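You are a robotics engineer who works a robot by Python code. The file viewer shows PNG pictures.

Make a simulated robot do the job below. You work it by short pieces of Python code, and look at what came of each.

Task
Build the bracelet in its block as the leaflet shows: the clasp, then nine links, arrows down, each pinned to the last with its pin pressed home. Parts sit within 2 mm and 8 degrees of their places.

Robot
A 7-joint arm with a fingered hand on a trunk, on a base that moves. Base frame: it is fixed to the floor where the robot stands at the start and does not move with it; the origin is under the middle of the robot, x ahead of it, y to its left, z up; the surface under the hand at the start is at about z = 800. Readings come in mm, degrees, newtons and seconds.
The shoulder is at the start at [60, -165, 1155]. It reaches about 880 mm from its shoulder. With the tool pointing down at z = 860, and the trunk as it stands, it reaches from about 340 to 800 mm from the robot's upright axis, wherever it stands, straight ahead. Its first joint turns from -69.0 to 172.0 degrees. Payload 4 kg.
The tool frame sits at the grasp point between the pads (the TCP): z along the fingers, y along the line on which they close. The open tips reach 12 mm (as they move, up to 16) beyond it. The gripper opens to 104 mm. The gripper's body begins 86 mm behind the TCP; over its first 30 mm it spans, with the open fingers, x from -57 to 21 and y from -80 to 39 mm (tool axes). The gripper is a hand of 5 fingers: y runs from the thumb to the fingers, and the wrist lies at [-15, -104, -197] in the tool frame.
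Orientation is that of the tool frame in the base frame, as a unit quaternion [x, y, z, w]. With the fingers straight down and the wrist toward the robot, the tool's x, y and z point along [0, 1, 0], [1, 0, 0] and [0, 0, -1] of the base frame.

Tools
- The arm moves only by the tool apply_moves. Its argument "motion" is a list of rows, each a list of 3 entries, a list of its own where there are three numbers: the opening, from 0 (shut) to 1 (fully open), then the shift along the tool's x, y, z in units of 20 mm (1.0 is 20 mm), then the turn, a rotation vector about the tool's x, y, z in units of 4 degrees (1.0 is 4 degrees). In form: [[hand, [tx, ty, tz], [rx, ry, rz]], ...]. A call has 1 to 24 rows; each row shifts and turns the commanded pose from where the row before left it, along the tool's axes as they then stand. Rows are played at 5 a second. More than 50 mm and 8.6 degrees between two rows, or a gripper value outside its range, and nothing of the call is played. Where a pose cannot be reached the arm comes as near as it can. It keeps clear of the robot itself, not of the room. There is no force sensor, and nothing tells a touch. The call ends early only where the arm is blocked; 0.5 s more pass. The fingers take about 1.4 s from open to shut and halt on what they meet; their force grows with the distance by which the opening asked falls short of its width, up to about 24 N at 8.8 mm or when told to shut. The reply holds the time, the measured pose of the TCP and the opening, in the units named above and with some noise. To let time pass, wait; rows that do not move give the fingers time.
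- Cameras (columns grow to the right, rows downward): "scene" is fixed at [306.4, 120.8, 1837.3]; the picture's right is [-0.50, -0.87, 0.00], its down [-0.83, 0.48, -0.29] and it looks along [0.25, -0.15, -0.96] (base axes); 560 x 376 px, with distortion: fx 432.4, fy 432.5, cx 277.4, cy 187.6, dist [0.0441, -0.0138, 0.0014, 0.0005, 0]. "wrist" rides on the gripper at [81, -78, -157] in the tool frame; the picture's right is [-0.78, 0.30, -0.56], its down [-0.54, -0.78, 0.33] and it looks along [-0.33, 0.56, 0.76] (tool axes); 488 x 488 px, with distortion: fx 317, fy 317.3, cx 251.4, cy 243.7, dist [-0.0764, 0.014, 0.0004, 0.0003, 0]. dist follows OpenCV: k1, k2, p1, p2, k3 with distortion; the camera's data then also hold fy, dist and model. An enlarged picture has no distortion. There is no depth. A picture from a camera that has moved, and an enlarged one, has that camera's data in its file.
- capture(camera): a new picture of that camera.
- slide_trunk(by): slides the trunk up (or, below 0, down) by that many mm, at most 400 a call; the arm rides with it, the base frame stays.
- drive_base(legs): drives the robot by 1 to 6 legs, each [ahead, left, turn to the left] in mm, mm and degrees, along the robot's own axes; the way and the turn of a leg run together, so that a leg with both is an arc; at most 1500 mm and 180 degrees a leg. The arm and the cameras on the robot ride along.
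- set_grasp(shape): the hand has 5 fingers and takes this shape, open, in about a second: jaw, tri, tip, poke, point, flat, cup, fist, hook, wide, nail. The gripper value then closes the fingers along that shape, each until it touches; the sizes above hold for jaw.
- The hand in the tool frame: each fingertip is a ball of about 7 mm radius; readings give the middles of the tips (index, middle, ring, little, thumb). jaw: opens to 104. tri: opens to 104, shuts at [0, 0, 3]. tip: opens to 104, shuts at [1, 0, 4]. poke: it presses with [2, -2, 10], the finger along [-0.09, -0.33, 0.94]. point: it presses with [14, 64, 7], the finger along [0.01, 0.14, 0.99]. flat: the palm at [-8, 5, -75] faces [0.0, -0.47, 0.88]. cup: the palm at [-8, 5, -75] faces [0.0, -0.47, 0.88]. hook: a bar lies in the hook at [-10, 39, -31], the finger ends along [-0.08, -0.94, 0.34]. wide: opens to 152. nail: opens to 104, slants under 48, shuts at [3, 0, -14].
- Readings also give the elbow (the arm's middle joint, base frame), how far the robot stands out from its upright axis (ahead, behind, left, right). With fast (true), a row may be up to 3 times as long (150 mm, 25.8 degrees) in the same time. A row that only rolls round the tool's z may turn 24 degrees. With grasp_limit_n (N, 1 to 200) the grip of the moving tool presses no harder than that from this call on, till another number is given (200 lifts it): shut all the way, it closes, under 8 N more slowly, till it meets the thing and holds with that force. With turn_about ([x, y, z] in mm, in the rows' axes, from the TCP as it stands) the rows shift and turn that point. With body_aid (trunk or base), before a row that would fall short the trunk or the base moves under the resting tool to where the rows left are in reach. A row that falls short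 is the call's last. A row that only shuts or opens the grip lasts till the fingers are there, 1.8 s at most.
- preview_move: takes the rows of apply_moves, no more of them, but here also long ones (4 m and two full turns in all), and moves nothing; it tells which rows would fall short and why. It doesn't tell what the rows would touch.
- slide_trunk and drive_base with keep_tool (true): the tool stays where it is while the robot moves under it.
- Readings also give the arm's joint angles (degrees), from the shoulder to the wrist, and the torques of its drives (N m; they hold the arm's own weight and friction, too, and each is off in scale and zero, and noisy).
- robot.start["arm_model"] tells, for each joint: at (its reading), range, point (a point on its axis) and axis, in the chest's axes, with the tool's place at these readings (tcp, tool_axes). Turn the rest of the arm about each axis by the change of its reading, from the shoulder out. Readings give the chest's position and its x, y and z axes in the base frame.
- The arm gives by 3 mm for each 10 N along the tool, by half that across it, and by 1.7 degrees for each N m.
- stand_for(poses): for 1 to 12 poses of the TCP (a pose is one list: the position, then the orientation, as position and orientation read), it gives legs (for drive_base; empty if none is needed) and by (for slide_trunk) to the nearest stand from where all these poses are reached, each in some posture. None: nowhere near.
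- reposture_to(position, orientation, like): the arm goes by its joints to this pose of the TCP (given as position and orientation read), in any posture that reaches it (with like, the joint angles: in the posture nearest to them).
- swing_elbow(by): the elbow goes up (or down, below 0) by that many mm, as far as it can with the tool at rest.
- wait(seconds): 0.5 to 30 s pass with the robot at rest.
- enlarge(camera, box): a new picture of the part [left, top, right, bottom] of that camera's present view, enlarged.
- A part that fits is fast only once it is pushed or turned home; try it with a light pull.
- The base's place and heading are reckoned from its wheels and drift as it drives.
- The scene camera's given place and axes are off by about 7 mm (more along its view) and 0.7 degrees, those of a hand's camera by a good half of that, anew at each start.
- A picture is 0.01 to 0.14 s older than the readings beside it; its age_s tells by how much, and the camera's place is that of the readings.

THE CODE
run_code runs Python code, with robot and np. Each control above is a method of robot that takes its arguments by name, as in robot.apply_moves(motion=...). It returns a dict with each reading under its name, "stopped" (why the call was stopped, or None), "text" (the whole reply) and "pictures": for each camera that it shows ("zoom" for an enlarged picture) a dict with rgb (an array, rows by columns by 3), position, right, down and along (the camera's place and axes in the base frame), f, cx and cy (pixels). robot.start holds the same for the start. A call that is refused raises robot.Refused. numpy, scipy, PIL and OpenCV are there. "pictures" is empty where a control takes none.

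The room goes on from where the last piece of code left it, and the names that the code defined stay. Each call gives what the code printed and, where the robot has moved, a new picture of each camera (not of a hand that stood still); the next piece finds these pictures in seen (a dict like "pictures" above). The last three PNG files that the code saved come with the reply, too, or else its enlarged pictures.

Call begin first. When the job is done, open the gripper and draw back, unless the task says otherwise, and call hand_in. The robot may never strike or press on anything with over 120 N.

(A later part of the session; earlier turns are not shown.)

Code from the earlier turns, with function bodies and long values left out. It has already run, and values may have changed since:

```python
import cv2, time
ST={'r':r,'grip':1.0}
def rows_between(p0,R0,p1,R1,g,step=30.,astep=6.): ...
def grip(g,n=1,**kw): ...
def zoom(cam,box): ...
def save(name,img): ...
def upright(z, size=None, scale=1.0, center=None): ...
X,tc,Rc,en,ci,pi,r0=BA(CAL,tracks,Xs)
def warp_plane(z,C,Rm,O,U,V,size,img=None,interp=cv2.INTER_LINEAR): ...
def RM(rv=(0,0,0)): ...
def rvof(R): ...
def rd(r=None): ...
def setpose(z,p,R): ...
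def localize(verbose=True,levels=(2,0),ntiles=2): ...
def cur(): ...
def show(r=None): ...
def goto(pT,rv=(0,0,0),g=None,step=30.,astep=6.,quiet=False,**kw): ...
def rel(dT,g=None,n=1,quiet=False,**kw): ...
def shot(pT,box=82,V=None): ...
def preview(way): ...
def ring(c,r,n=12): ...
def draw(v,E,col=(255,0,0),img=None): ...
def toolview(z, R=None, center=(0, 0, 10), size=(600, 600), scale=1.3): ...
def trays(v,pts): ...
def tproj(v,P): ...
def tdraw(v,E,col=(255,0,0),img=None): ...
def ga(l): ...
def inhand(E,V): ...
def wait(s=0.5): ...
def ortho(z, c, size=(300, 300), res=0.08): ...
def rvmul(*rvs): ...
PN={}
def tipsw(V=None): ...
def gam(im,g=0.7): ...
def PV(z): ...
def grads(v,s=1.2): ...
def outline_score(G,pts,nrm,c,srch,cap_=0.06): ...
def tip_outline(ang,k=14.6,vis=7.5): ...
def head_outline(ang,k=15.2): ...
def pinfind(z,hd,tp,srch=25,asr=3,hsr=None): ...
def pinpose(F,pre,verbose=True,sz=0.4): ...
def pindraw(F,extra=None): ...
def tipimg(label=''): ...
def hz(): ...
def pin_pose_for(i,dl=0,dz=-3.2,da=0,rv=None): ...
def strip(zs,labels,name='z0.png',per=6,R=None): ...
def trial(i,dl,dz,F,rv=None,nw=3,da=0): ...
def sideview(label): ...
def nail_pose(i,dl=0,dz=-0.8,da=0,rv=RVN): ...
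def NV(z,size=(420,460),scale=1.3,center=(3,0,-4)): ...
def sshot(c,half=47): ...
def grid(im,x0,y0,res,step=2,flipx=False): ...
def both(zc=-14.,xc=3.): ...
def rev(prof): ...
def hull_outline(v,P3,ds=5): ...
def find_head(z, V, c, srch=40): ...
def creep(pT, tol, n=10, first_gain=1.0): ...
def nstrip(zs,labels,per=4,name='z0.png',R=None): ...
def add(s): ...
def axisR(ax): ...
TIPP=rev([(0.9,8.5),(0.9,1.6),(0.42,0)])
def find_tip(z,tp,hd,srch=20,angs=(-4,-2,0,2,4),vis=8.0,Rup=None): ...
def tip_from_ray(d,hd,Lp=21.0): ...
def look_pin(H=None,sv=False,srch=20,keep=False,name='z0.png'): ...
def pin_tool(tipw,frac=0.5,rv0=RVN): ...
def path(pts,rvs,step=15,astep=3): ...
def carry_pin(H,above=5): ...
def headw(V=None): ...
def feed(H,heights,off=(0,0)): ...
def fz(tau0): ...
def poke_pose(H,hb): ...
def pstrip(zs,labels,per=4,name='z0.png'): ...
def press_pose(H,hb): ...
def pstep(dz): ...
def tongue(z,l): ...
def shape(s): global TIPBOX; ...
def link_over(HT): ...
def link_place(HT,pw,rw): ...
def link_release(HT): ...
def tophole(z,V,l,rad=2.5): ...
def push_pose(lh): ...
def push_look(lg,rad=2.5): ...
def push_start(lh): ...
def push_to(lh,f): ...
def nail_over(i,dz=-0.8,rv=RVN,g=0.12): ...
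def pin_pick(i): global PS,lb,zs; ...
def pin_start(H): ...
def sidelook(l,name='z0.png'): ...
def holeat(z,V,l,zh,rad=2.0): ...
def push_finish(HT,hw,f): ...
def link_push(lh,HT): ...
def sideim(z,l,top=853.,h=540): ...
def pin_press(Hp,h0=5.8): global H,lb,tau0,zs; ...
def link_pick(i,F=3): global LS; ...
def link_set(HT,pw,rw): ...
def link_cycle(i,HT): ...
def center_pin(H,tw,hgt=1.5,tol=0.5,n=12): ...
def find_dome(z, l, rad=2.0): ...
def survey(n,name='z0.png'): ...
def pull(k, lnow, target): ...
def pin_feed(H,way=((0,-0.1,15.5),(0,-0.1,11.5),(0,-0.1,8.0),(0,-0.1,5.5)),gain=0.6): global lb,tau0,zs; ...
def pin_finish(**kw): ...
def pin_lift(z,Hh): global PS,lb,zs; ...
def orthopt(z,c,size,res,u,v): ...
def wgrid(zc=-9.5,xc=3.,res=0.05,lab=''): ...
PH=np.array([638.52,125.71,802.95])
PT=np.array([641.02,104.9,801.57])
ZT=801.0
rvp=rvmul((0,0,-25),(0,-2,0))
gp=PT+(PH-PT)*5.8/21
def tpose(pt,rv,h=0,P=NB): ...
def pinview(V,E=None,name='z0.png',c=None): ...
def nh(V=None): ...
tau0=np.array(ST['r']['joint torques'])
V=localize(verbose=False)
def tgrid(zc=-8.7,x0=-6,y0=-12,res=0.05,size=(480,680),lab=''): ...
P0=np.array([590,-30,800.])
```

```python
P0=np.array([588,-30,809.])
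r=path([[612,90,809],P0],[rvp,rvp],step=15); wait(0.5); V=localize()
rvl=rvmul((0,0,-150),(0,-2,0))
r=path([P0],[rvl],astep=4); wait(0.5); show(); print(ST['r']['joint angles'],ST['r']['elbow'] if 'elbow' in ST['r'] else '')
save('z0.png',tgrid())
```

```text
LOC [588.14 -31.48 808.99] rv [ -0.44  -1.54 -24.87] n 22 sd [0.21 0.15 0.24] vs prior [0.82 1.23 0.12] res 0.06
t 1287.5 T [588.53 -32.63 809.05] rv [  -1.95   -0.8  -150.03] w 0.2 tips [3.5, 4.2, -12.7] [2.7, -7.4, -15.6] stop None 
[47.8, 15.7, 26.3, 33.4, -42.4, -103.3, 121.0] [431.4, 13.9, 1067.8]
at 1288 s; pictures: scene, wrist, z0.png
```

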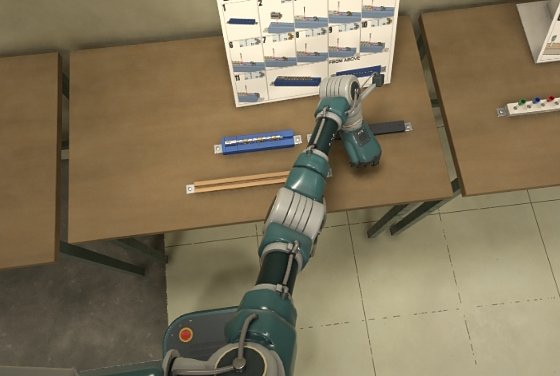

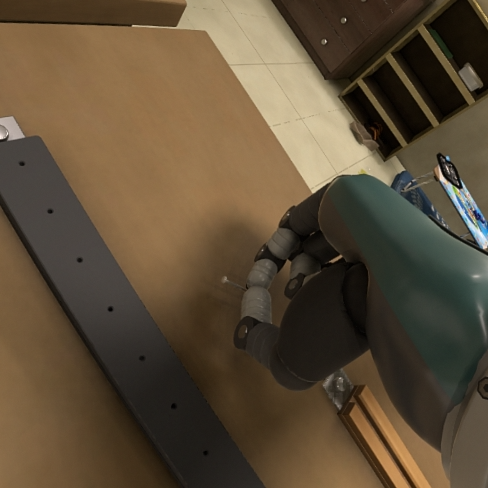

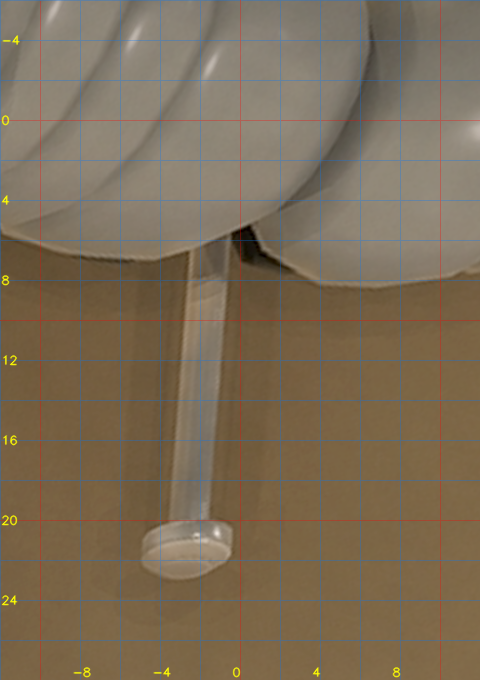

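```python
goto((588,3,803),rvl,step=10,quiet=True); wait(0.5); show(); tau0=np.array(ST['r']['joint torques'])
for k in range(6):
    p,R=rd(); dz=793.6-p[2]
    if dz>-0.5: break
    rel((0,0,max(dz*0.8,-4)),n=2,quiet=True); wait(0.5); print(rd()[0],'F %.1f'%fz(tau0))
    if fz(tau0)>3: break
a=tgrid(lab='down')
grip(0.07); wait(0.5); b=tgrid(lab='open')
rel((0,0,12),n=3,quiet=True); wait(0.5); c=tgrid(lab='up')
save('z0.png',np.hstack([a,b,c]))
```

```text
t 1289.3 T [586.86   5.88 804.32] rv [  -2.82   -0.42 -150.02] w 0.2 tips [3.5, 4.2, -12.7] [2.7, -7.4, -15.6] stop None 
[587.65   4.79 799.72] F 0.1
[587.02   3.98 796.82] F 0.1
[587.78   3.21 793.82] F 2.6
at 1296 s; pictures: scene, wrist, z0.png
```

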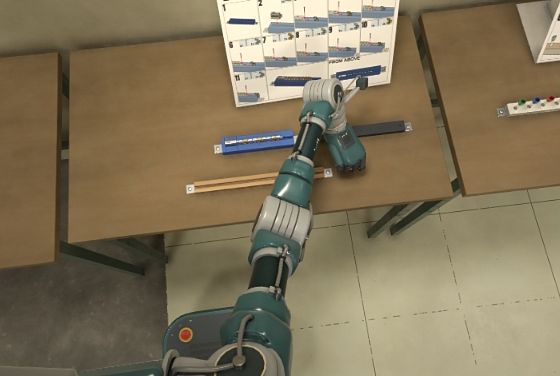

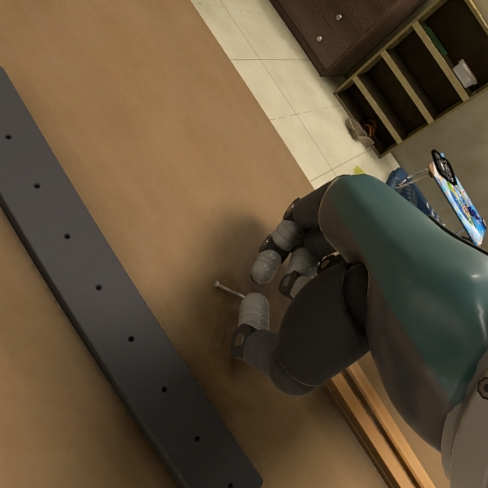

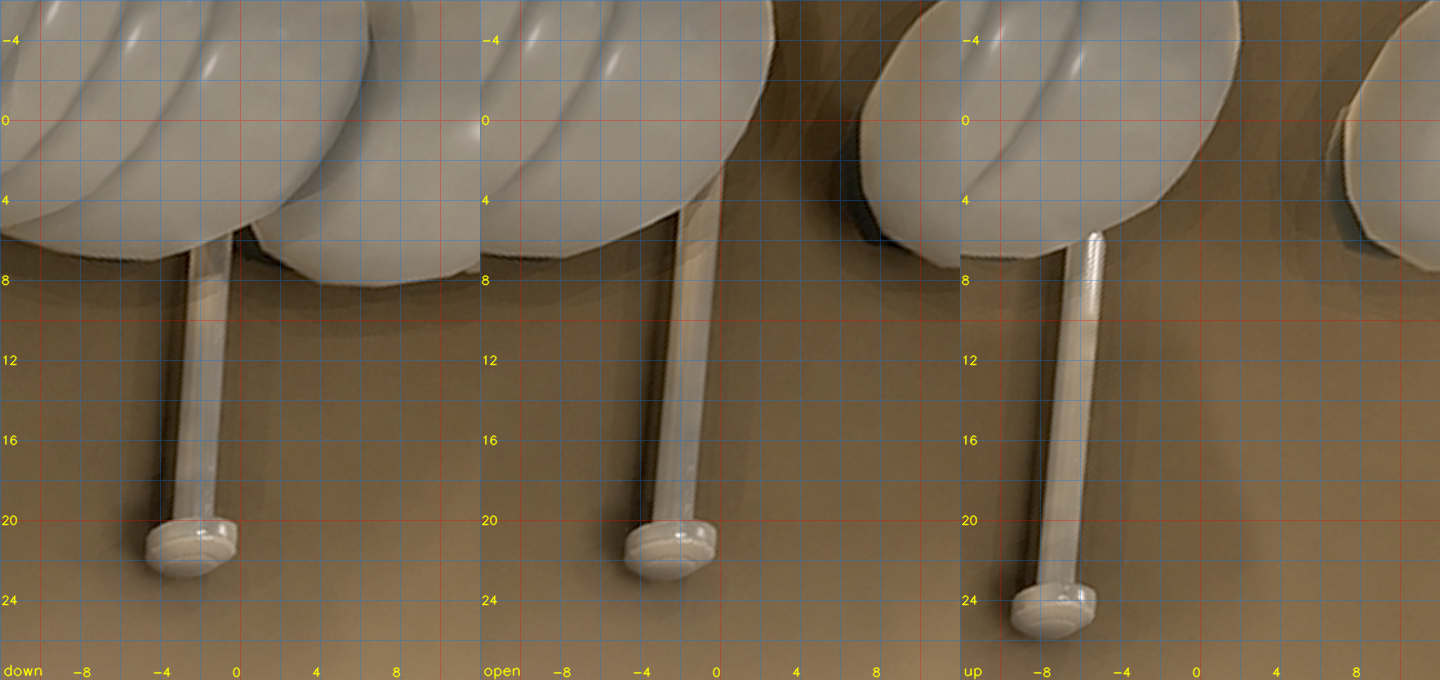

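```python
p,R=rd(); hd_guess=p+R@np.array([20.,-2.5,0]); hd_guess[2]=802.95; dpin=-(R@np.array([1,-0.07,0])); dpin[2]=0; dpin/=np.linalg.norm(dpin); print(hd_guess,dpin)
yaw=np.degrees(np.arctan2(-dpin[0],dpin[1])); print(yaw)
rel((0,0,30),n=2,quiet=True)
Pm=np.array([hd_guess[0]+3,hd_guess[1]-8,835])
path([Pm,Pm],[(0,0,-60),(0,0,yaw)],astep=6); wait(0.5); V=localize()
c=hd_guess+dpin*10; z1=shot(c,box=70)
save('z0.png',grid2(z1,c) if 'grid2' in globals() else gam(ortho(z1,(c[0],c[1],802.3),(700,700),0.05),0.7))
```

```text
[599.22 -11.96 802.95] [-0.56  0.83  0.  ]
33.95845069798942
LOC [601.99 -20.24 834.47] rv [-0.17  0.27 34.05] n 148 sd [0.08 0.09 0.11] vs prior [-0.21 -0.62  0.12] res 0.05
at 1305 s; pictures: scene, wrist, z0.png
```

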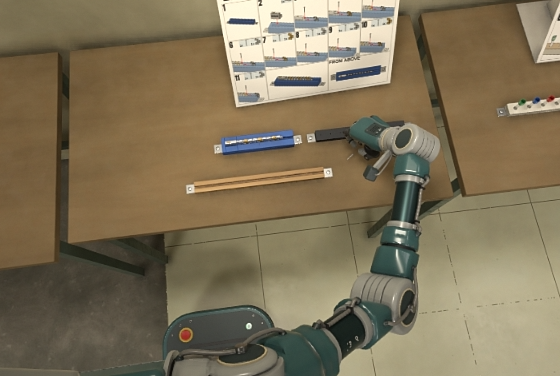

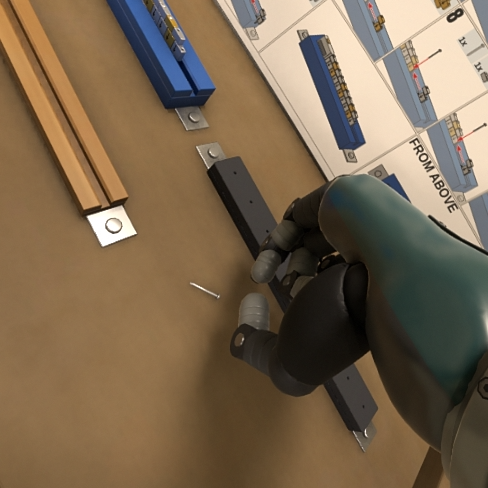

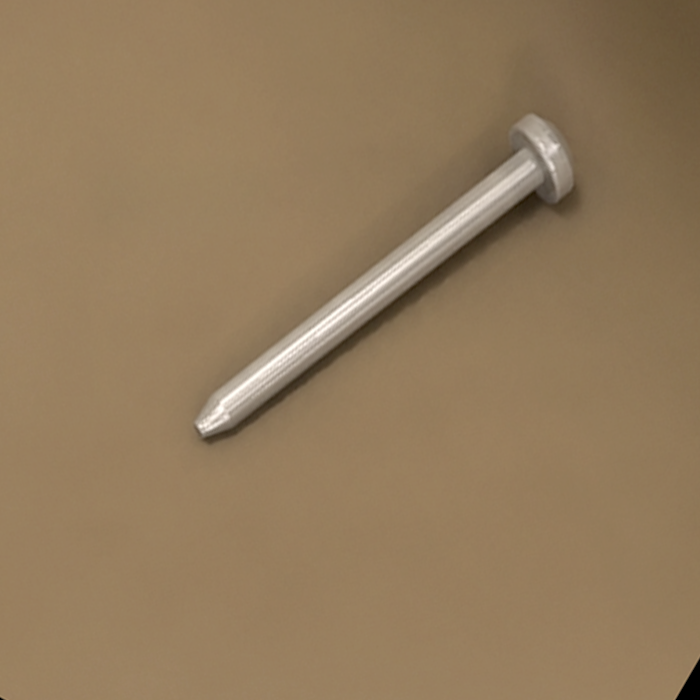

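```python
def onplane(z,c,size,res,u,v,zz):
    C,d=orthopt(z,c,size,res,u,v); return C+d*(zz-C[2])/d[2]
cc=(c[0],c[1],802.3)
PH=onplane(z1,cc,(700,700),0.05,534,163,802.95); PT=onplane(z1,cc,(700,700),0.05,199,431,801.57); print(PH,PT,np.linalg.norm(PH-PT))
dpin=PT-PH; yaw=np.degrees(np.arctan2(-dpin[0],dpin[1])); print(yaw)
rvp=rvmul((0,0,yaw),(0,-4,0)); gp=PH.copy(); gp[2]=ZT
NB=np.array([3.0,-0.8,-7.6])
grip(0.14); grip(0.06,grasp_limit_n=3)
goto(tpose(gp,rvp,20),rvp,step=12,quiet=True); wait(0.5); V=localize(verbose=False)
goto(tpose(gp,rvp,7),rvp,step=7,quiet=True); wait(0.5); V=localize(verbose=False); print(nh()-gp)
e=gp+[0,0,2.5]-nh(); rel(e,n=3,quiet=True); wait(0.5); V=localize(verbose=False); print(nh()-gp); tau0=np.array(ST['r']['joint torques'])
a=tgrid(size=(480,740),lab='2.5')
for k in range(4):
    e=gp+[0,0,-0.7]-nh()
    rel((e[0]*0.6,e[1]*0.6,max(e[2],-2.0)),n=2,quiet=True); wait(0.5); V=localize(verbose=False); F=fz(tau0); print(nh()-gp,'F %.1f'%F,ST['r']['fingertips'][0],ST['r']['fingertips'][4])
    if F>2.5 or (nh()-gp)[2]<-0.4: break
save('z0.png',np.hstack([a,tgrid(size=(480,740),lab='down')]))
```

```text
[602.58 -12.85 802.95] [589.93   3.87 801.57] 21.005776899749232
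37.11077615850261
[-0.15 -0.64  6.47]
[-0.15 -0.04  2.85]
[0.47 1.01 0.39] F -0.3 [3.8, 10.9, -13.0] [3.1, -10.9, -15.3]
[-0.34  0.26 -0.28] F 1.1 [3.8, 10.9, -13.0] [3.1, -10.9, -15.3]
[-0.08 -0.47 -0.21] F 2.9 [3.8, 11.2, -13.2] [3.0, -11.0, -15.5]
at 1316 s; pictures: scene, wrist, z0.png
```

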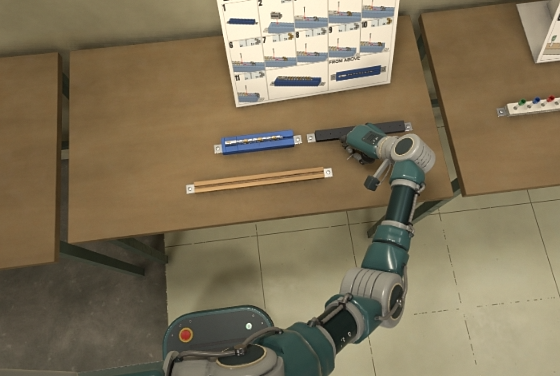

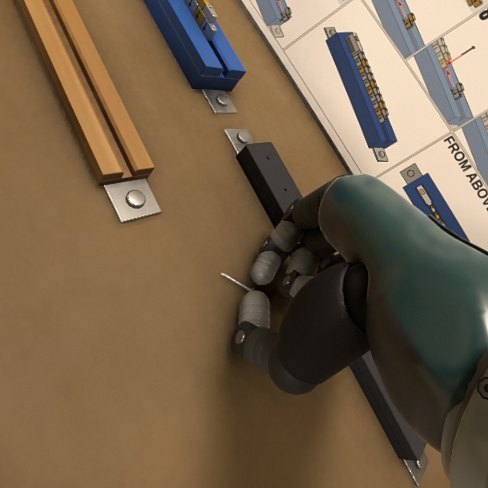

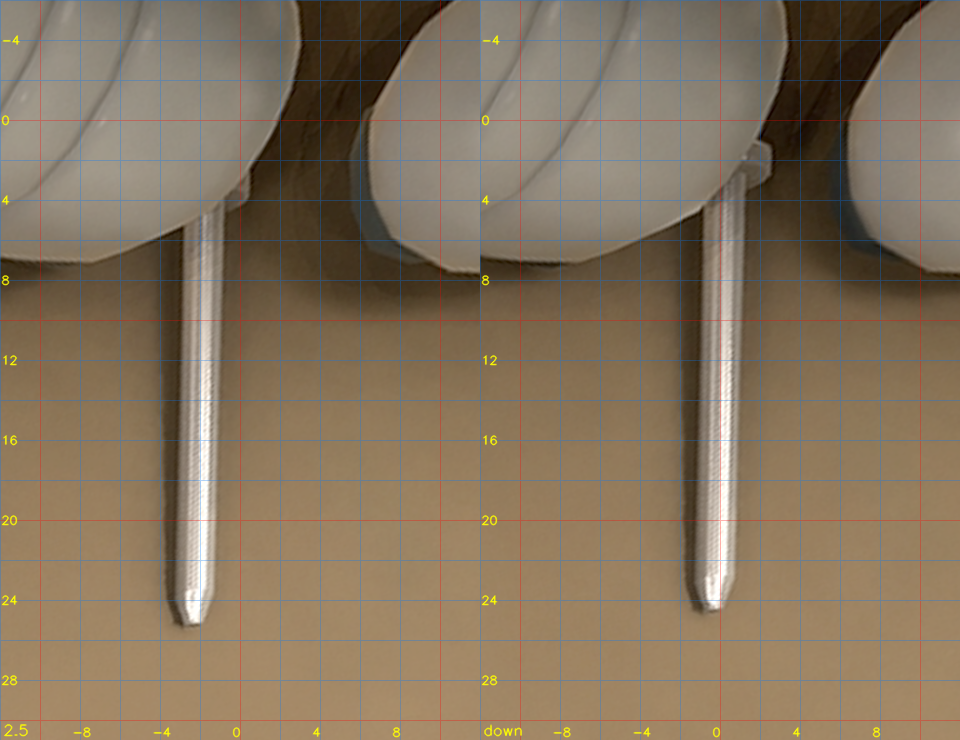

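```python
grip(0.0,grasp_limit_n=3); wait(0.5); V=localize(verbose=False); show(); a=tgrid(size=(480,740),lab='shut')
rel((0,0,7),n=3,quiet=True); wait(0.5); V=localize(verbose=False); print(nh()-gp); show(); b=tgrid(size=(480,740),lab='up')
save('z0.png',np.hstack([a,b]))
```

```text
t 1317.1 T [605.93 -16.79 792.85] rv [ 1.32 -3.86 37.36] w 0.0 tips [4.2, 5.3, -13.7] [2.6, -7.5, -15.0] stop None 
[0.02 0.72 5.84]
t 1318.7 T [605.12 -13.86 798.64] rv [ 1.32 -3.86 37.36] w 0.0 tips [3.5, 5.2, -13.3] [2.4, -8.2, -14.8] stop None
at 1319 s; pictures: scene, wrist, z0.png
```

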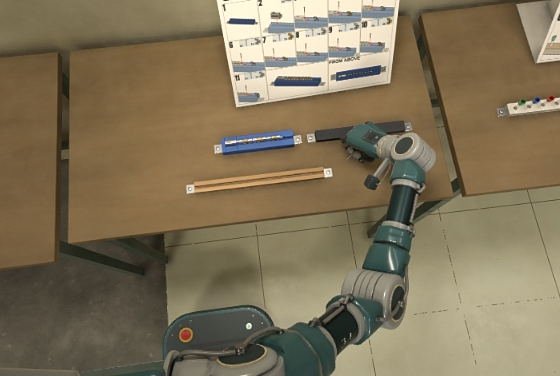

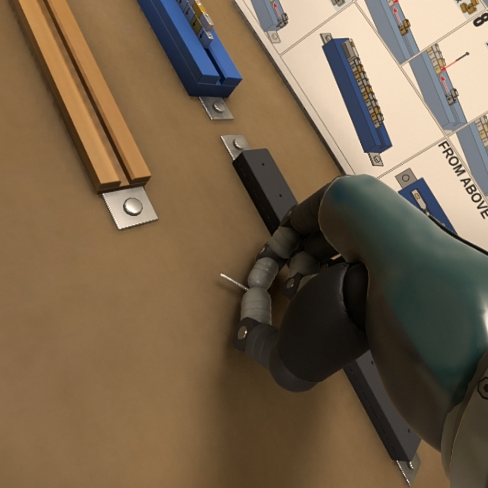

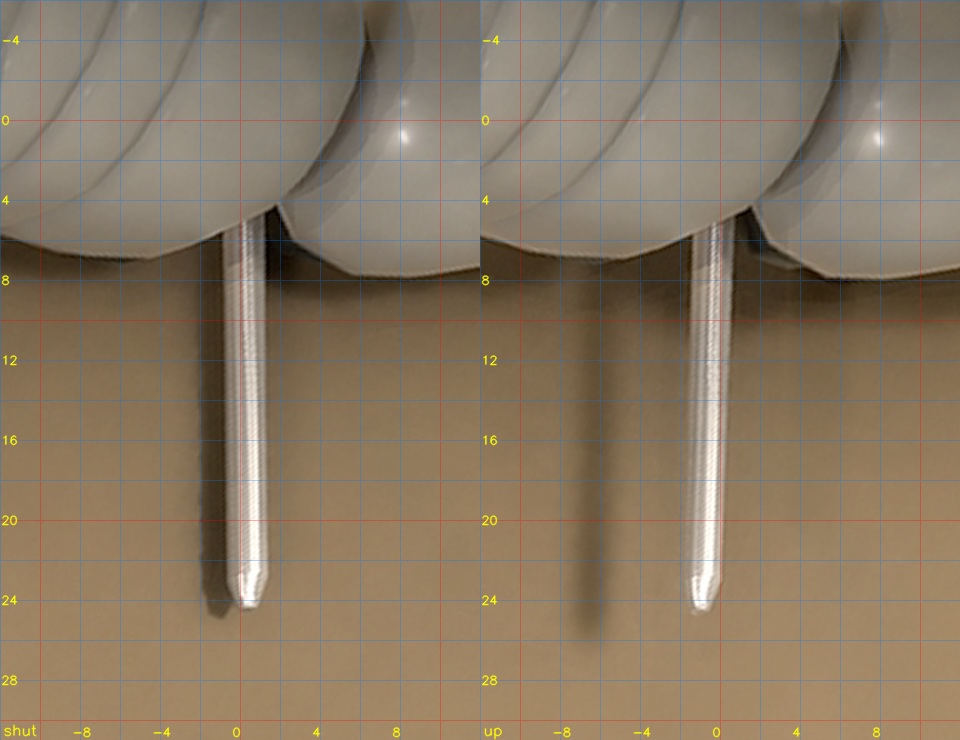

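```python
HH=np.array([PN[3][0],PN[3][1],815.1])
rvt=np.array([-50.,0,0])
hT=np.array([3.0,-0.5,-9.3]); tT=np.array([23.9,-0.3,-7.8])
def tip_pose(tw,rv,t=None): return np.array(tw,float)-RM(rv)@(tT if t is None else t)
Pa=tip_pose((620,-15,812),(-25,0,15)); Pb=tip_pose((620,-15,822),rvt)
preview([(Pa,(-25,0,15)),(Pb,rvt),(tip_pose(HH+[0,0,6],rvt),rvt),(tip_pose(HH+[0,16,-2],rvt),rvt)])
wait(3); save('z0.png',tgrid(size=(480,740),lab='3 s later'))
```

```text
every row is in reach
fingertips at the last pose, as now bent (base frame): [[611.0, -269.0, 832.0], [612.0, -244.0, 868.0], [608.0, -247.0, 885.0], [606.0, -249.0, 897.0], [599.0, -263.0, 835.0]]
at 1322 s; pictures: scene, wrist, z0.png
```

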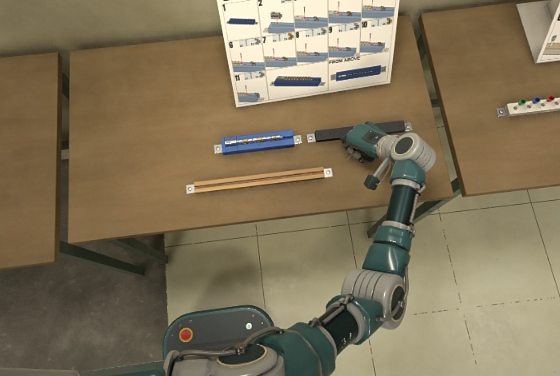

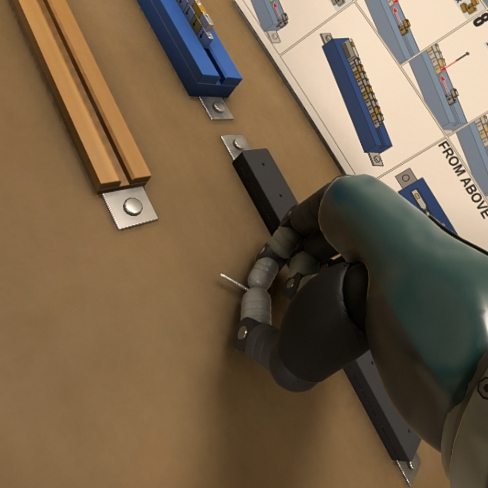

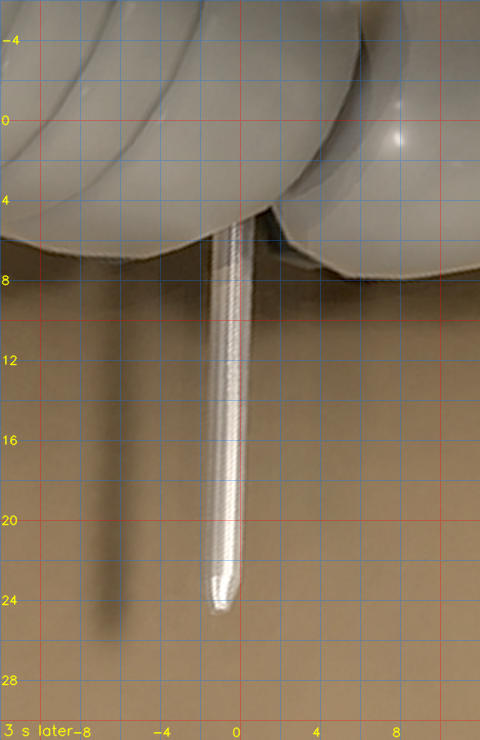

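```python
p,R=cur(); path([p+[0,0,10],Pa,Pb],[rvof(R),(-25,0,15),rvt],step=12,astep=3); wait(0.5); show(); print(ST['r']['joint angles'],ST['r']['elbow'])
try:
    V=localize()
except Exception as e: print('loc failed',e)
p,R=cur(); print('camera',p+R@tc,'tip',p+R@tT)
save('z0.png',tgrid(size=(480,740),lab='tilted'))
```

```text
t 1327.2 T [620.8  -38.03 837.27] rv [-50.29  -0.26   0.01] w 0.0 tips [4.2, 6.0, -12.4] [3.0, -8.6, -15.1] stop None 
[6.5, 25.3, 2.4, 86.6, -21.4, -53.2, -6.6] [227.9, 46.9, 967.9]
LOC [620.93 -37.4  835.57] rv [-50.22  -0.32   0.  ] n 187 sd [0.05 0.04 0.05] vs prior [-0.11  0.81 -1.07] res 0.05
camera [540.47 133.3  875.33] tip [620.65 -16.11 822.2 ]
at 1327 s; pictures: scene, wrist, z0.png
```

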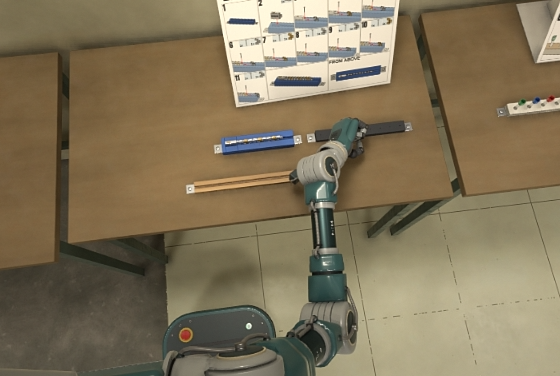

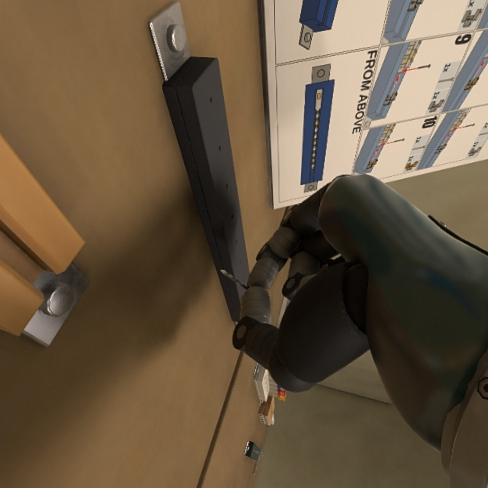

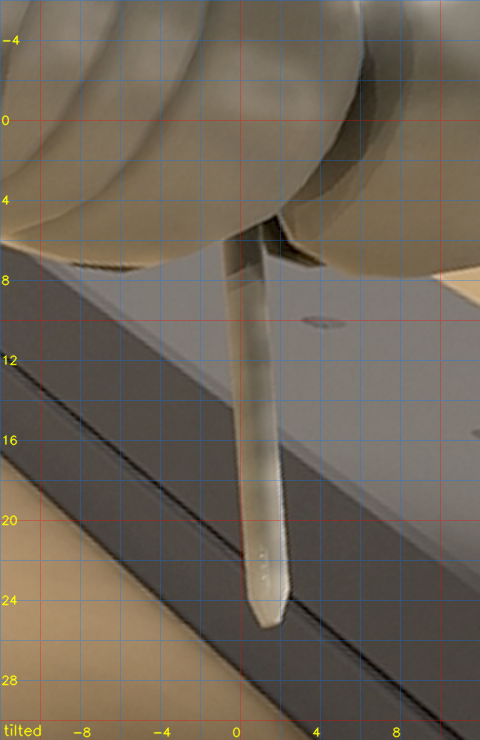

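```python
V=localize(verbose=False); tw=V['p']+V['R']@tT
zs_=sshot(tw); zw=shot(tw+[0,-6,6],box=82)
v=upright(zw,size=(560,500),scale=1.3); v['rgb']=gam(v['rgb'],0.6)
a=cv2.resize(gam(draw(zs_,ring(tw,4),(0,255,0)),0.6),None,fx=1.33,fy=1.33,interpolation=cv2.INTER_CUBIC)
print(a.shape)
save('z0.png',np.hstack([a[:500],v['rgb']]))
```

```text
(499, 745, 3)
Traceback (most recent call last):
  File "code149", line 6, in <module>
    save('z0.png',np.hstack([a[:500],v['rgb']]))
                  ~~~~~~~~~^^^^^^^^^^^^^^^^^^^^
ValueError: all the input array dimensions except for the concatenation axis must match exactly, but along dimension 0, the array at index 0 has size 499 and the array at index 1 has size 500
at 1327 s; pictures: 3924_zoom.png, 3925_zoom.png, 3926_zoom.png
```

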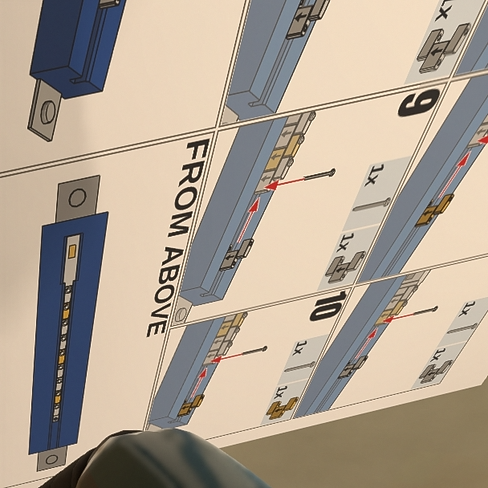

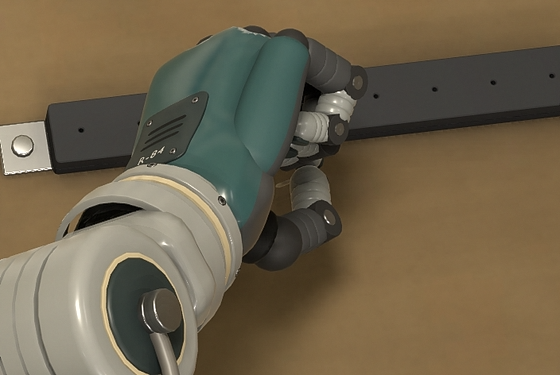

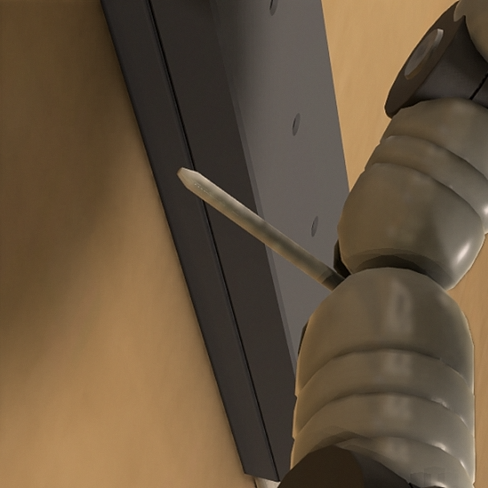

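```python
def sortho(z,c,size=(600,480),res=0.08): return gam(ortho(z,c,size,res),0.6)
hw=V['p']+V['R']@hT
im=sortho(zs_,tw+[0,-8,0]).copy()
def mark(im,z,c,size,res,P,col):
    d=np.array(P)-z['C']; Q=z['C']+d*(c[2]-z['C'][2])/d[2]; u=(size[0]-1)/2-(Q[1]-c[1])/res; v=(size[1]-1)/2-(Q[0]-c[0])/res
    cv2.drawMarker(im,(int(u),int(v)),col,0,8,1); return u,v
# the wrist ray through the tip
tz=np.array([25.3,1.5,-8.7]); dr=(tz-tc)/np.linalg.norm(tz-tc)
for s in (-4,0,4,8): print(s,mark(im,zs_,tw+[0,-8,0],(600,480),0.08,V['p']+V['R']@(tz+s*dr),(0,255,0)))
mark(im,zs_,tw+[0,-8,0],(600,480),0.08,hw,(255,0,0))
save('z0.png',im)
```

```text
-4 (np.float64(139.9690348024392), np.float64(236.74977640576924))
0 (np.float64(178.18776305040052), np.float64(219.33543800684743))
4 (np.float64(216.31708230954195), np.float64(201.96183875489635))
8 (np.float64(254.35730595872198), np.float64(184.6288358590503))
at 1327 s; pictures: z0.png
```

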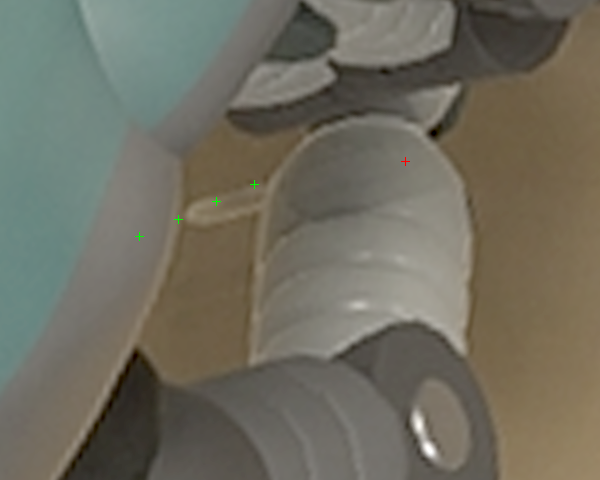

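```python
tT=np.array([25.1,1.8,-8.1]); hT=np.array([4.2,0.0,-9.3])
JBOX=[188,232,272,316]
def lookJ(Hh,name='z0.png',upd_t=True,srch=25):
    global tT
    V=localize(verbose=False); z=setpose(zoom('wrist',JBOX),V['p'],V['R'])
    v=toolview(z,R=V['R'],center=0.6*tT+0.4*hT,size=(520,480),scale=1.6); G=grads(v,1.0)
    ax=(tT-hT)/np.linalg.norm(tT-hT); P=TIPP@axisR(ax).T+tT; pts,nr=hull_outline(v,P,3); ut=tproj(v,tT)[0]
    up=tproj(v,tT-ax*8)[0]-ut; keep=((pts-ut)@up)/(up@up)<0.9; pts,nr=pts[keep]-ut,nr[keep]
    low=(pts@up)/(up@up)<0.2; pts=np.vstack([pts,pts[low]]); nr=np.vstack([nr,nr[low]]); best=(-1,)
    for a in np.radians((-6,-4,-2,0,2,4,6)):
        M=np.array([[np.cos(a),np.sin(a)],[-np.sin(a),np.cos(a)]]); s=outline_score(G,pts@M.T,nr@M.T,ut,srch,0.07); j=np.unravel_index(s.argmax(),s.shape)
        if s.max()>best[0]: best=(float(s.max()),ut+[j[1]-srch,j[0]-srch],a,pts@M.T)
    d=trays(v,[best[1]])[0]; t=tc+d*((tT-tc)@d)
    if upd_t and best[0]>0.5: tT=t
    tw=V['p']+V['R']@t; hw=V['p']+V['R']@hT
    print('tip',tw-Hh,'head',hw-Hh,'tool',t,'q %.2f ang %.0f'%(best[0],np.degrees(best[2])),'t',ST['r']['t'])
    im0=gam(v['rgb'],0.55); im=im0.copy()
    for p_ in best[3]+best[1]: cv2.circle(im,(int(round(p_[0])),int(round(p_[1]))),0,(255,0,0),-1)
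    im=tdraw(v,inhand(ring(Hh,1.45)+[(Hh,Hh+[0,0,3.])],V),(0,255,0),im)
    ST['J']=dict(z=z,v=v,im0=im0,im=im,V=V,q=best[0])
    if name: save(name,np.hstack([im0,im]))
    return tw
path([tip_pose((620,-15,824),rvt),tip_pose(HH+[0,0,9],rvt)],[rvt,rvt],step=10); wait(0.5)
tw=lookJ(HH)
rel(HH+[0,0,4]-tw,n=2,quiet=True); wait(0.5); tw=lookJ(HH)
zs_=sshot(tw); im=sortho(zs_,HH).copy(); print(mark(im,zs_,HH,(600,480),0.08,tw,(0,255,0))); mark(im,zs_,HH,(600,480),0.08,HH,(255,0,0)); save('z1.png',im)
```

```text
tip [-0.12 -0.22  9.39] head [ -1.96 -12.62  25.92] tool [24.83  1.84 -8.22] q 0.91 ang -2 t 1329.4
tip [-0.39 -0.83  3.9 ] head [ -1.79 -13.04  20.54] tool [24.8   1.41 -8.  ] q 0.99 ang 0 t 1330.8
(np.float64(321.2312371305823), np.float64(224.17781669162235))
at 1331 s; pictures: scene, wrist, z0.png, z1.png
```

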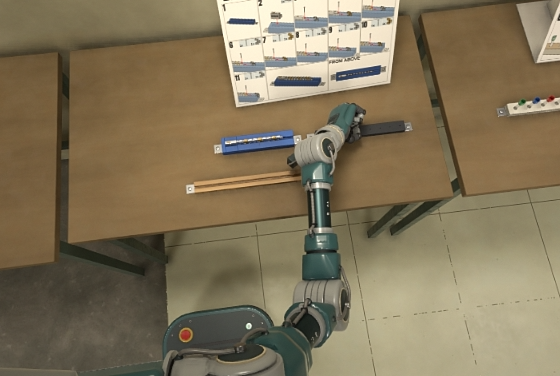

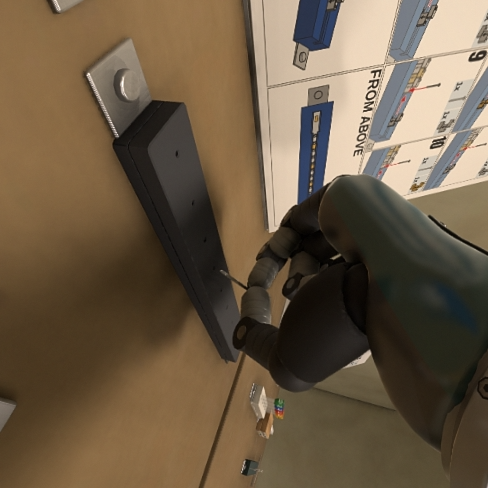

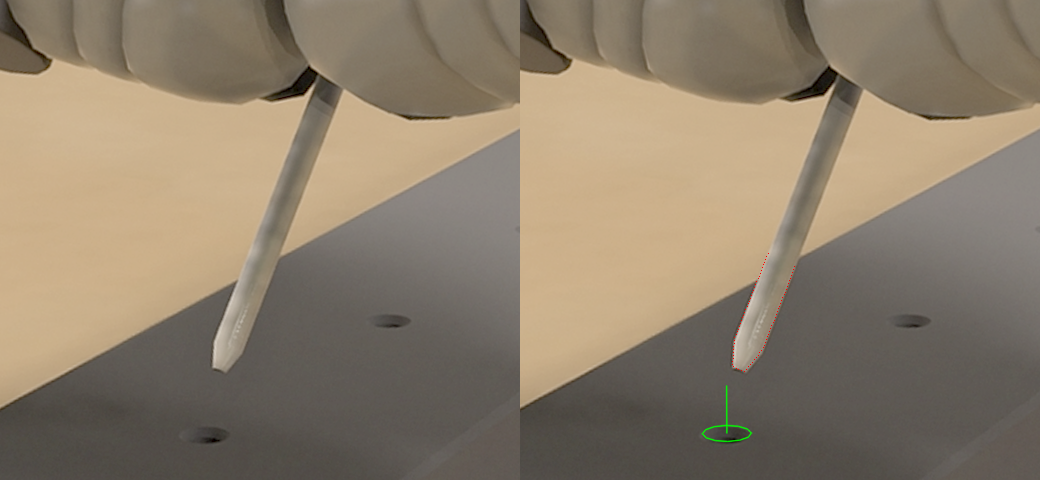

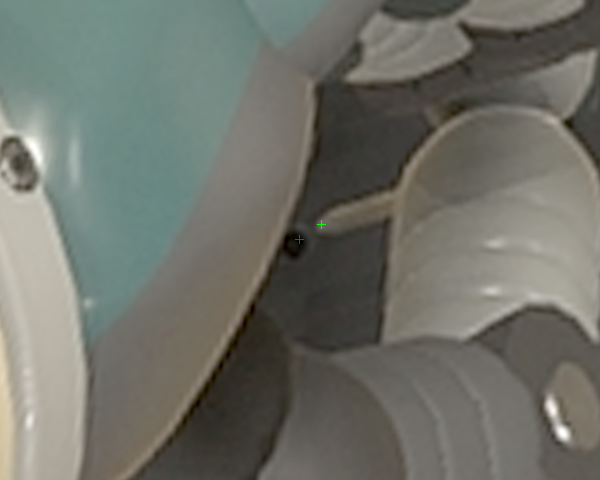

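```python
def centerJ(tw,off,tol=(0.35,0.4,0.5),n=10):
    for i in range(n):
        e=HH+off-tw
        if (np.abs(e)<tol).all(): return tw,True
        rel(e*(0.9 if np.abs(e).max()>1.3 else 0.5),quiet=True); wait(0.5); tw=lookJ(HH)
        if ST['J']['q']<0.5: return tw,False
    return tw,False
tw,ok=centerJ(tw,np.array([0,-0.2,1.0])); print(ok)
```

```text
tip [-0.27 -0.57  1.55] head [ -1.68 -12.76  18.14] tool [24.74  1.42 -8.02] q 1.00 ang -2 t 1331.9
tip [-0.18 -0.36  1.54] head [ -1.6  -12.55  18.12] tool [24.74  1.42 -8.02] q 1.00 ang -2 t 1332.7
tip [-0.09 -0.13  0.51] head [ -1.44 -12.31  17.15] tool [24.78  1.36 -7.97] q 1.00 ang -2 t 1333.6
True
at 1334 s; pictures: scene, wrist, z0.png
```

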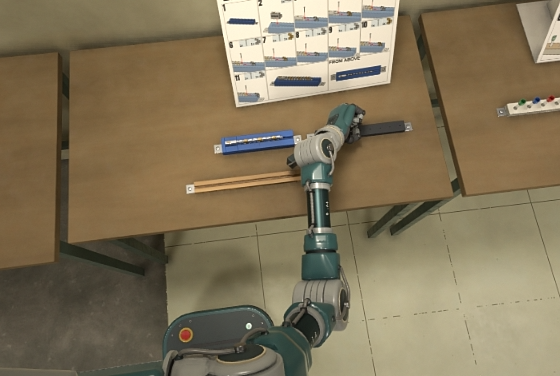

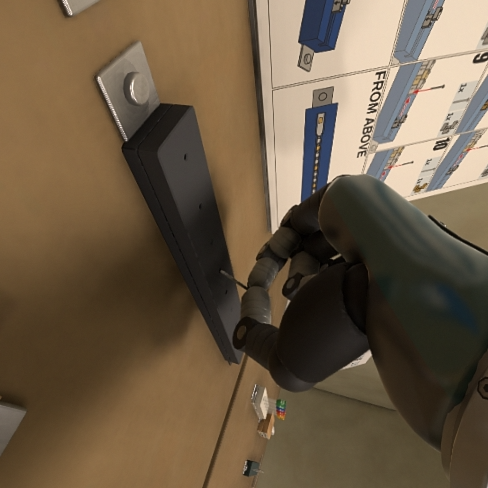

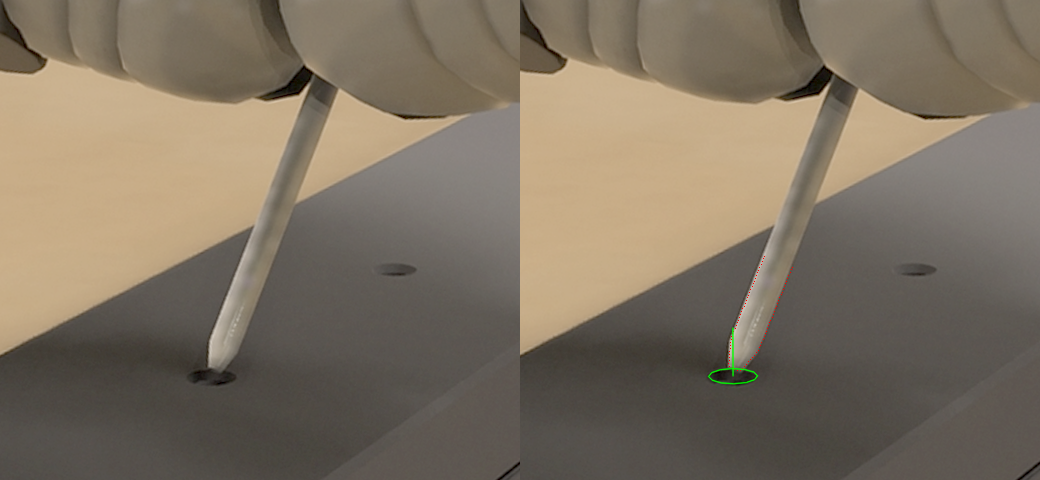

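```python
tT0=tT.copy(); JI=[]
def stepJ(off,gain=0.9):
    V=ST['V']; e=HH+np.array(off)-(V['p']+V['R']@hT); rel(e*gain,n=max(1,int(np.abs(e).max()/1.2)),quiet=True); wait(0.5)
    V=localize(verbose=False); z=setpose(zoom('wrist',JBOX),V['p'],V['R']); hw=V['p']+V['R']@hT
    v=toolview(z,R=V['R'],center=V['R'].T@(HH+[0,-3,9]-V['p']),size=(330,480),scale=1.6)
    im=gam(v['rgb'],0.55).copy(); cv2.putText(im,'%.1f %.1f %.1f'%tuple(hw-HH),(3,472),0,0.5,(255,255,0),1,cv2.LINE_AA)
    u=tproj(v,hT)[0]; cv2.drawMarker(im,(int(u[0]),int(u[1])),(0,255,0),0,8,1)
    JI.append(im); print('head',hw-HH,ST['r']['fingertips'][0],ST['r']['fingertips'][4]); save('z0.png',np.hstack(JI[-4:]))
stepJ((-1.3,-11.6,15.5)); stepJ((-1.1,-10.2,15.7))
```

```text
head [ -1.22 -11.14  16.17] [4.2, 4.2, -13.6] [3.0, -8.6, -15.1]
head [-1.01 -9.92 15.86] [4.2, 4.2, -13.6] [3.0, -8.6, -15.1]
at 1336 s; pictures: scene, wrist, z0.png
```

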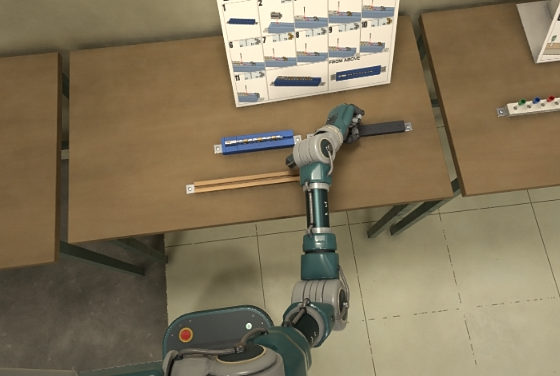

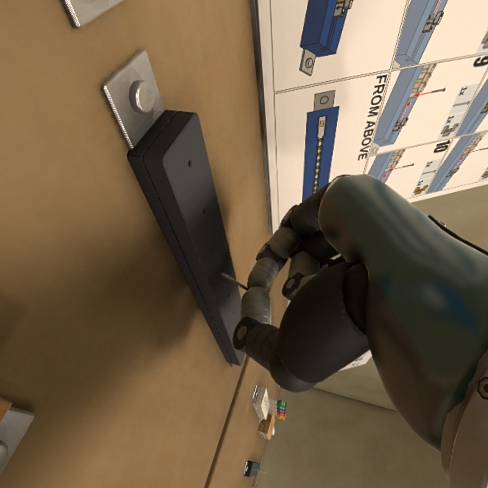

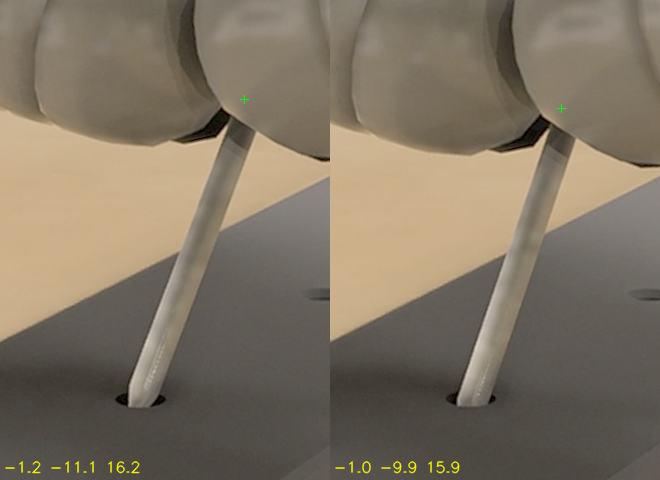

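```python
stepJ((-0.8,-8.0,16.3)); stepJ((-0.6,-6.0,16.5)); stepJ((-0.4,-4.0,16.3)); stepJ((-0.2,-2.0,15.8))
```

```text
head [-0.87 -8.93 16.1 ] [4.2, 4.2, -13.6] [3.0, -8.6, -15.1]
head [-0.33 -5.41 16.52] [4.2, 4.2, -13.6] [3.0, -8.6, -15.1]
head [-0.19 -4.27 16.63] [4.2, 4.2, -13.6] [3.0, -8.6, -15.1]
head [ 0.21 -1.8  15.95] [4.2, 4.2, -13.6] [2.1, -8.1, -15.2]
at 1340 s; pictures: scene, wrist, z0.png
```

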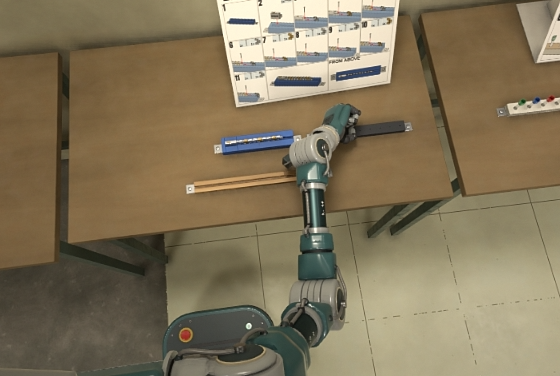

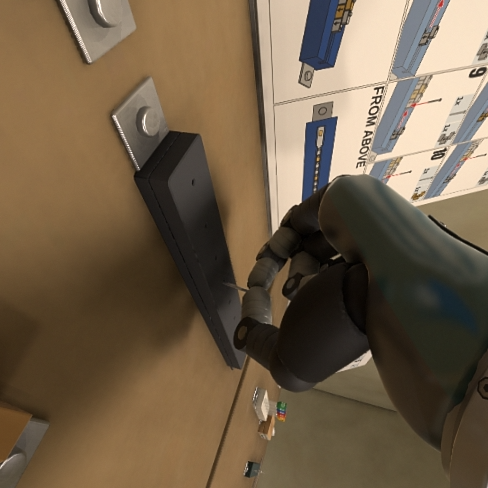

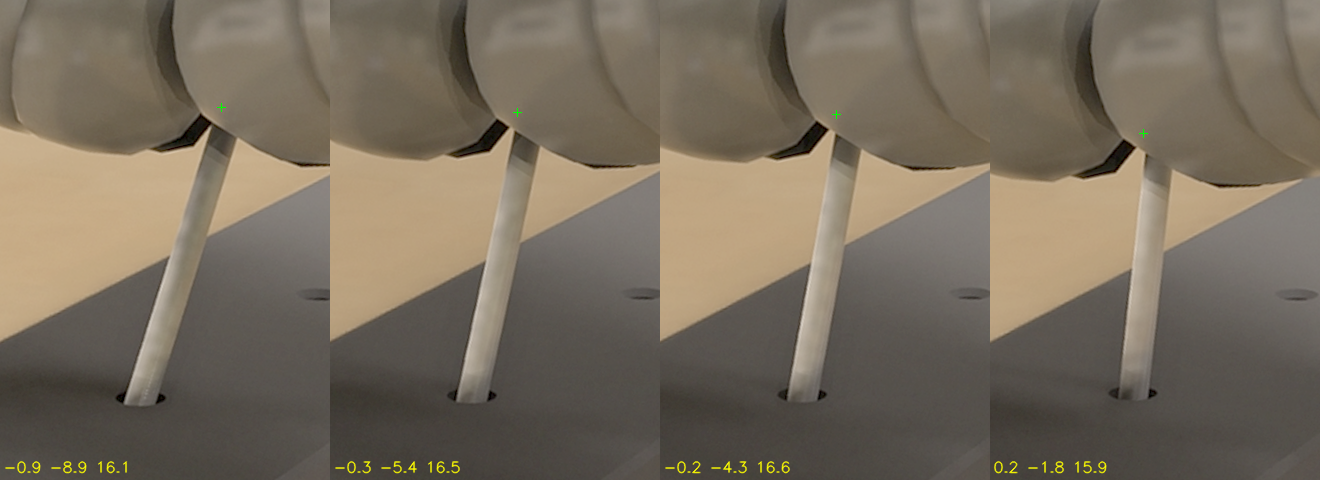

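```python
stepJ((0.5,-0.2,14.3))
grip(0.10); wait(0.5)
V=localize(verbose=False); z=setpose(zoom('wrist',JBOX),V['p'],V['R']); v=toolview(z,R=V['R'],center=V['R'].T@(HH+[0,-3,9]-V['p']),size=(330,480),scale=1.6); JI.append(gam(v['rgb'],0.55))
rel((0,0,10),n=4,quiet=True); rel((0,0,15),n=2,quiet=True); wait(0.5)
V=localize(verbose=False); z=shot(HH+[0,0,8]); v=toolview(z,R=V['R'],center=V['R'].T@(HH+[0,-3,9]-V['p']),size=(330,480),scale=1.6); JI.append(gam(v['rgb'],0.55))
save('z0.png',np.hstack(JI[-3:]))
```

```text
head [ 0.43 -0.33 14.43] [4.2, 4.2, -13.6] [2.1, -8.1, -15.2]
at 1346 s; pictures: scene, wrist, z0.png
```

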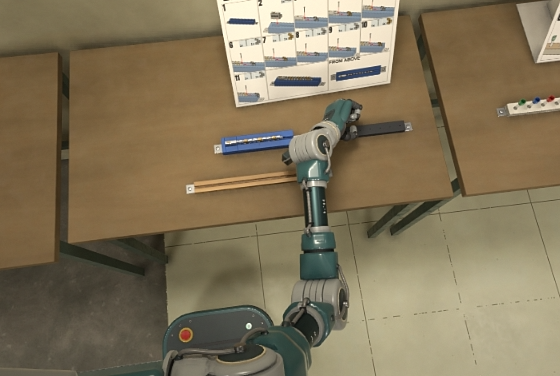

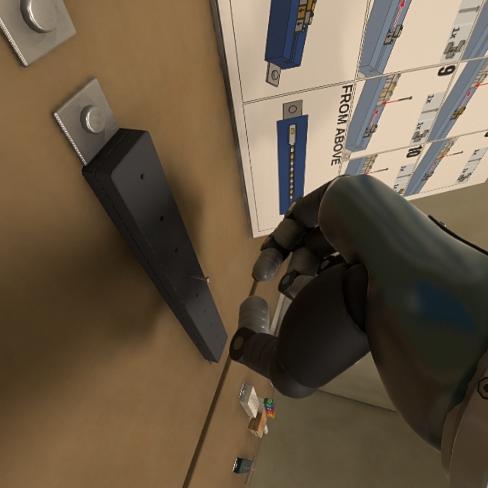

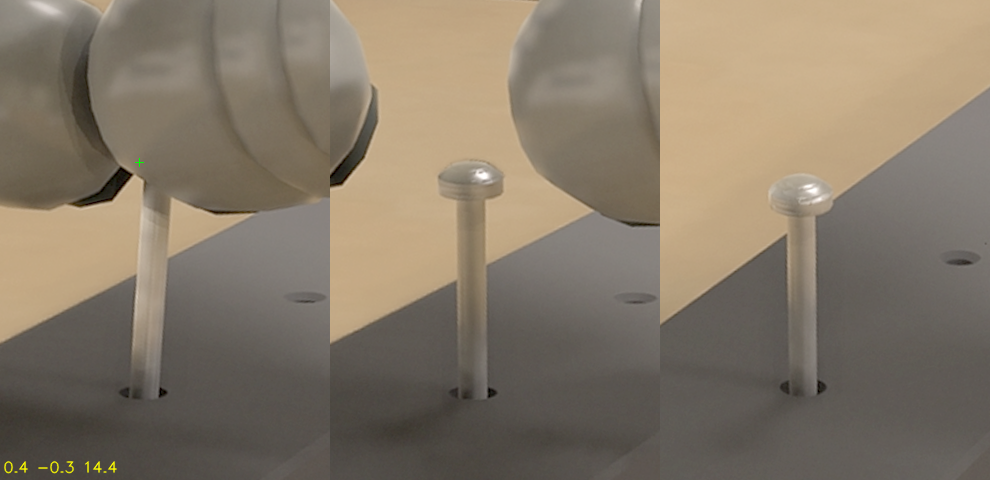

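```python
p,R=cur(); path([p+[0,0,20],np.array([660,-17,880.])],[rvof(R),(0,0,0)],step=20,astep=5); wait(0.5); V=localize()
ok=pin_pick(3); print(ok)
```

```text
LOC [659.6  -17.03 881.22] rv [ 0.03 -0.27  0.28] n 211 sd [0.02 0.04 0.07] vs prior [ 0.19  0.55 -0.99] res 0.04
head off [-0.35  1.24  0.  ] q 0.63
creep 2 err [-0.14 -0.12 -0.2 ] n 114 t 1358.5 w 13.2
   shut t1360.3 w0.2 [4.2, 4.9, -14.1] [2.6, -10.7, -15.7]
   up5 t1361.7 w0.1 [4.1, 3.6, -13.1] [2.7, -8.8, -14.9]
   up12 t1363.3 w0.1 [4.1, 3.6, -13.1] [2.7, -8.8, -14.9]
tip [-0.33 -1.1   2.45] lean [ 0.29 -3.15] tool [ 1.13 -1.14 10.37] q 0.97 ang 0 w 0.1 t 1363.3
True
at 1363 s; pictures: scene, wrist, z0.png
```

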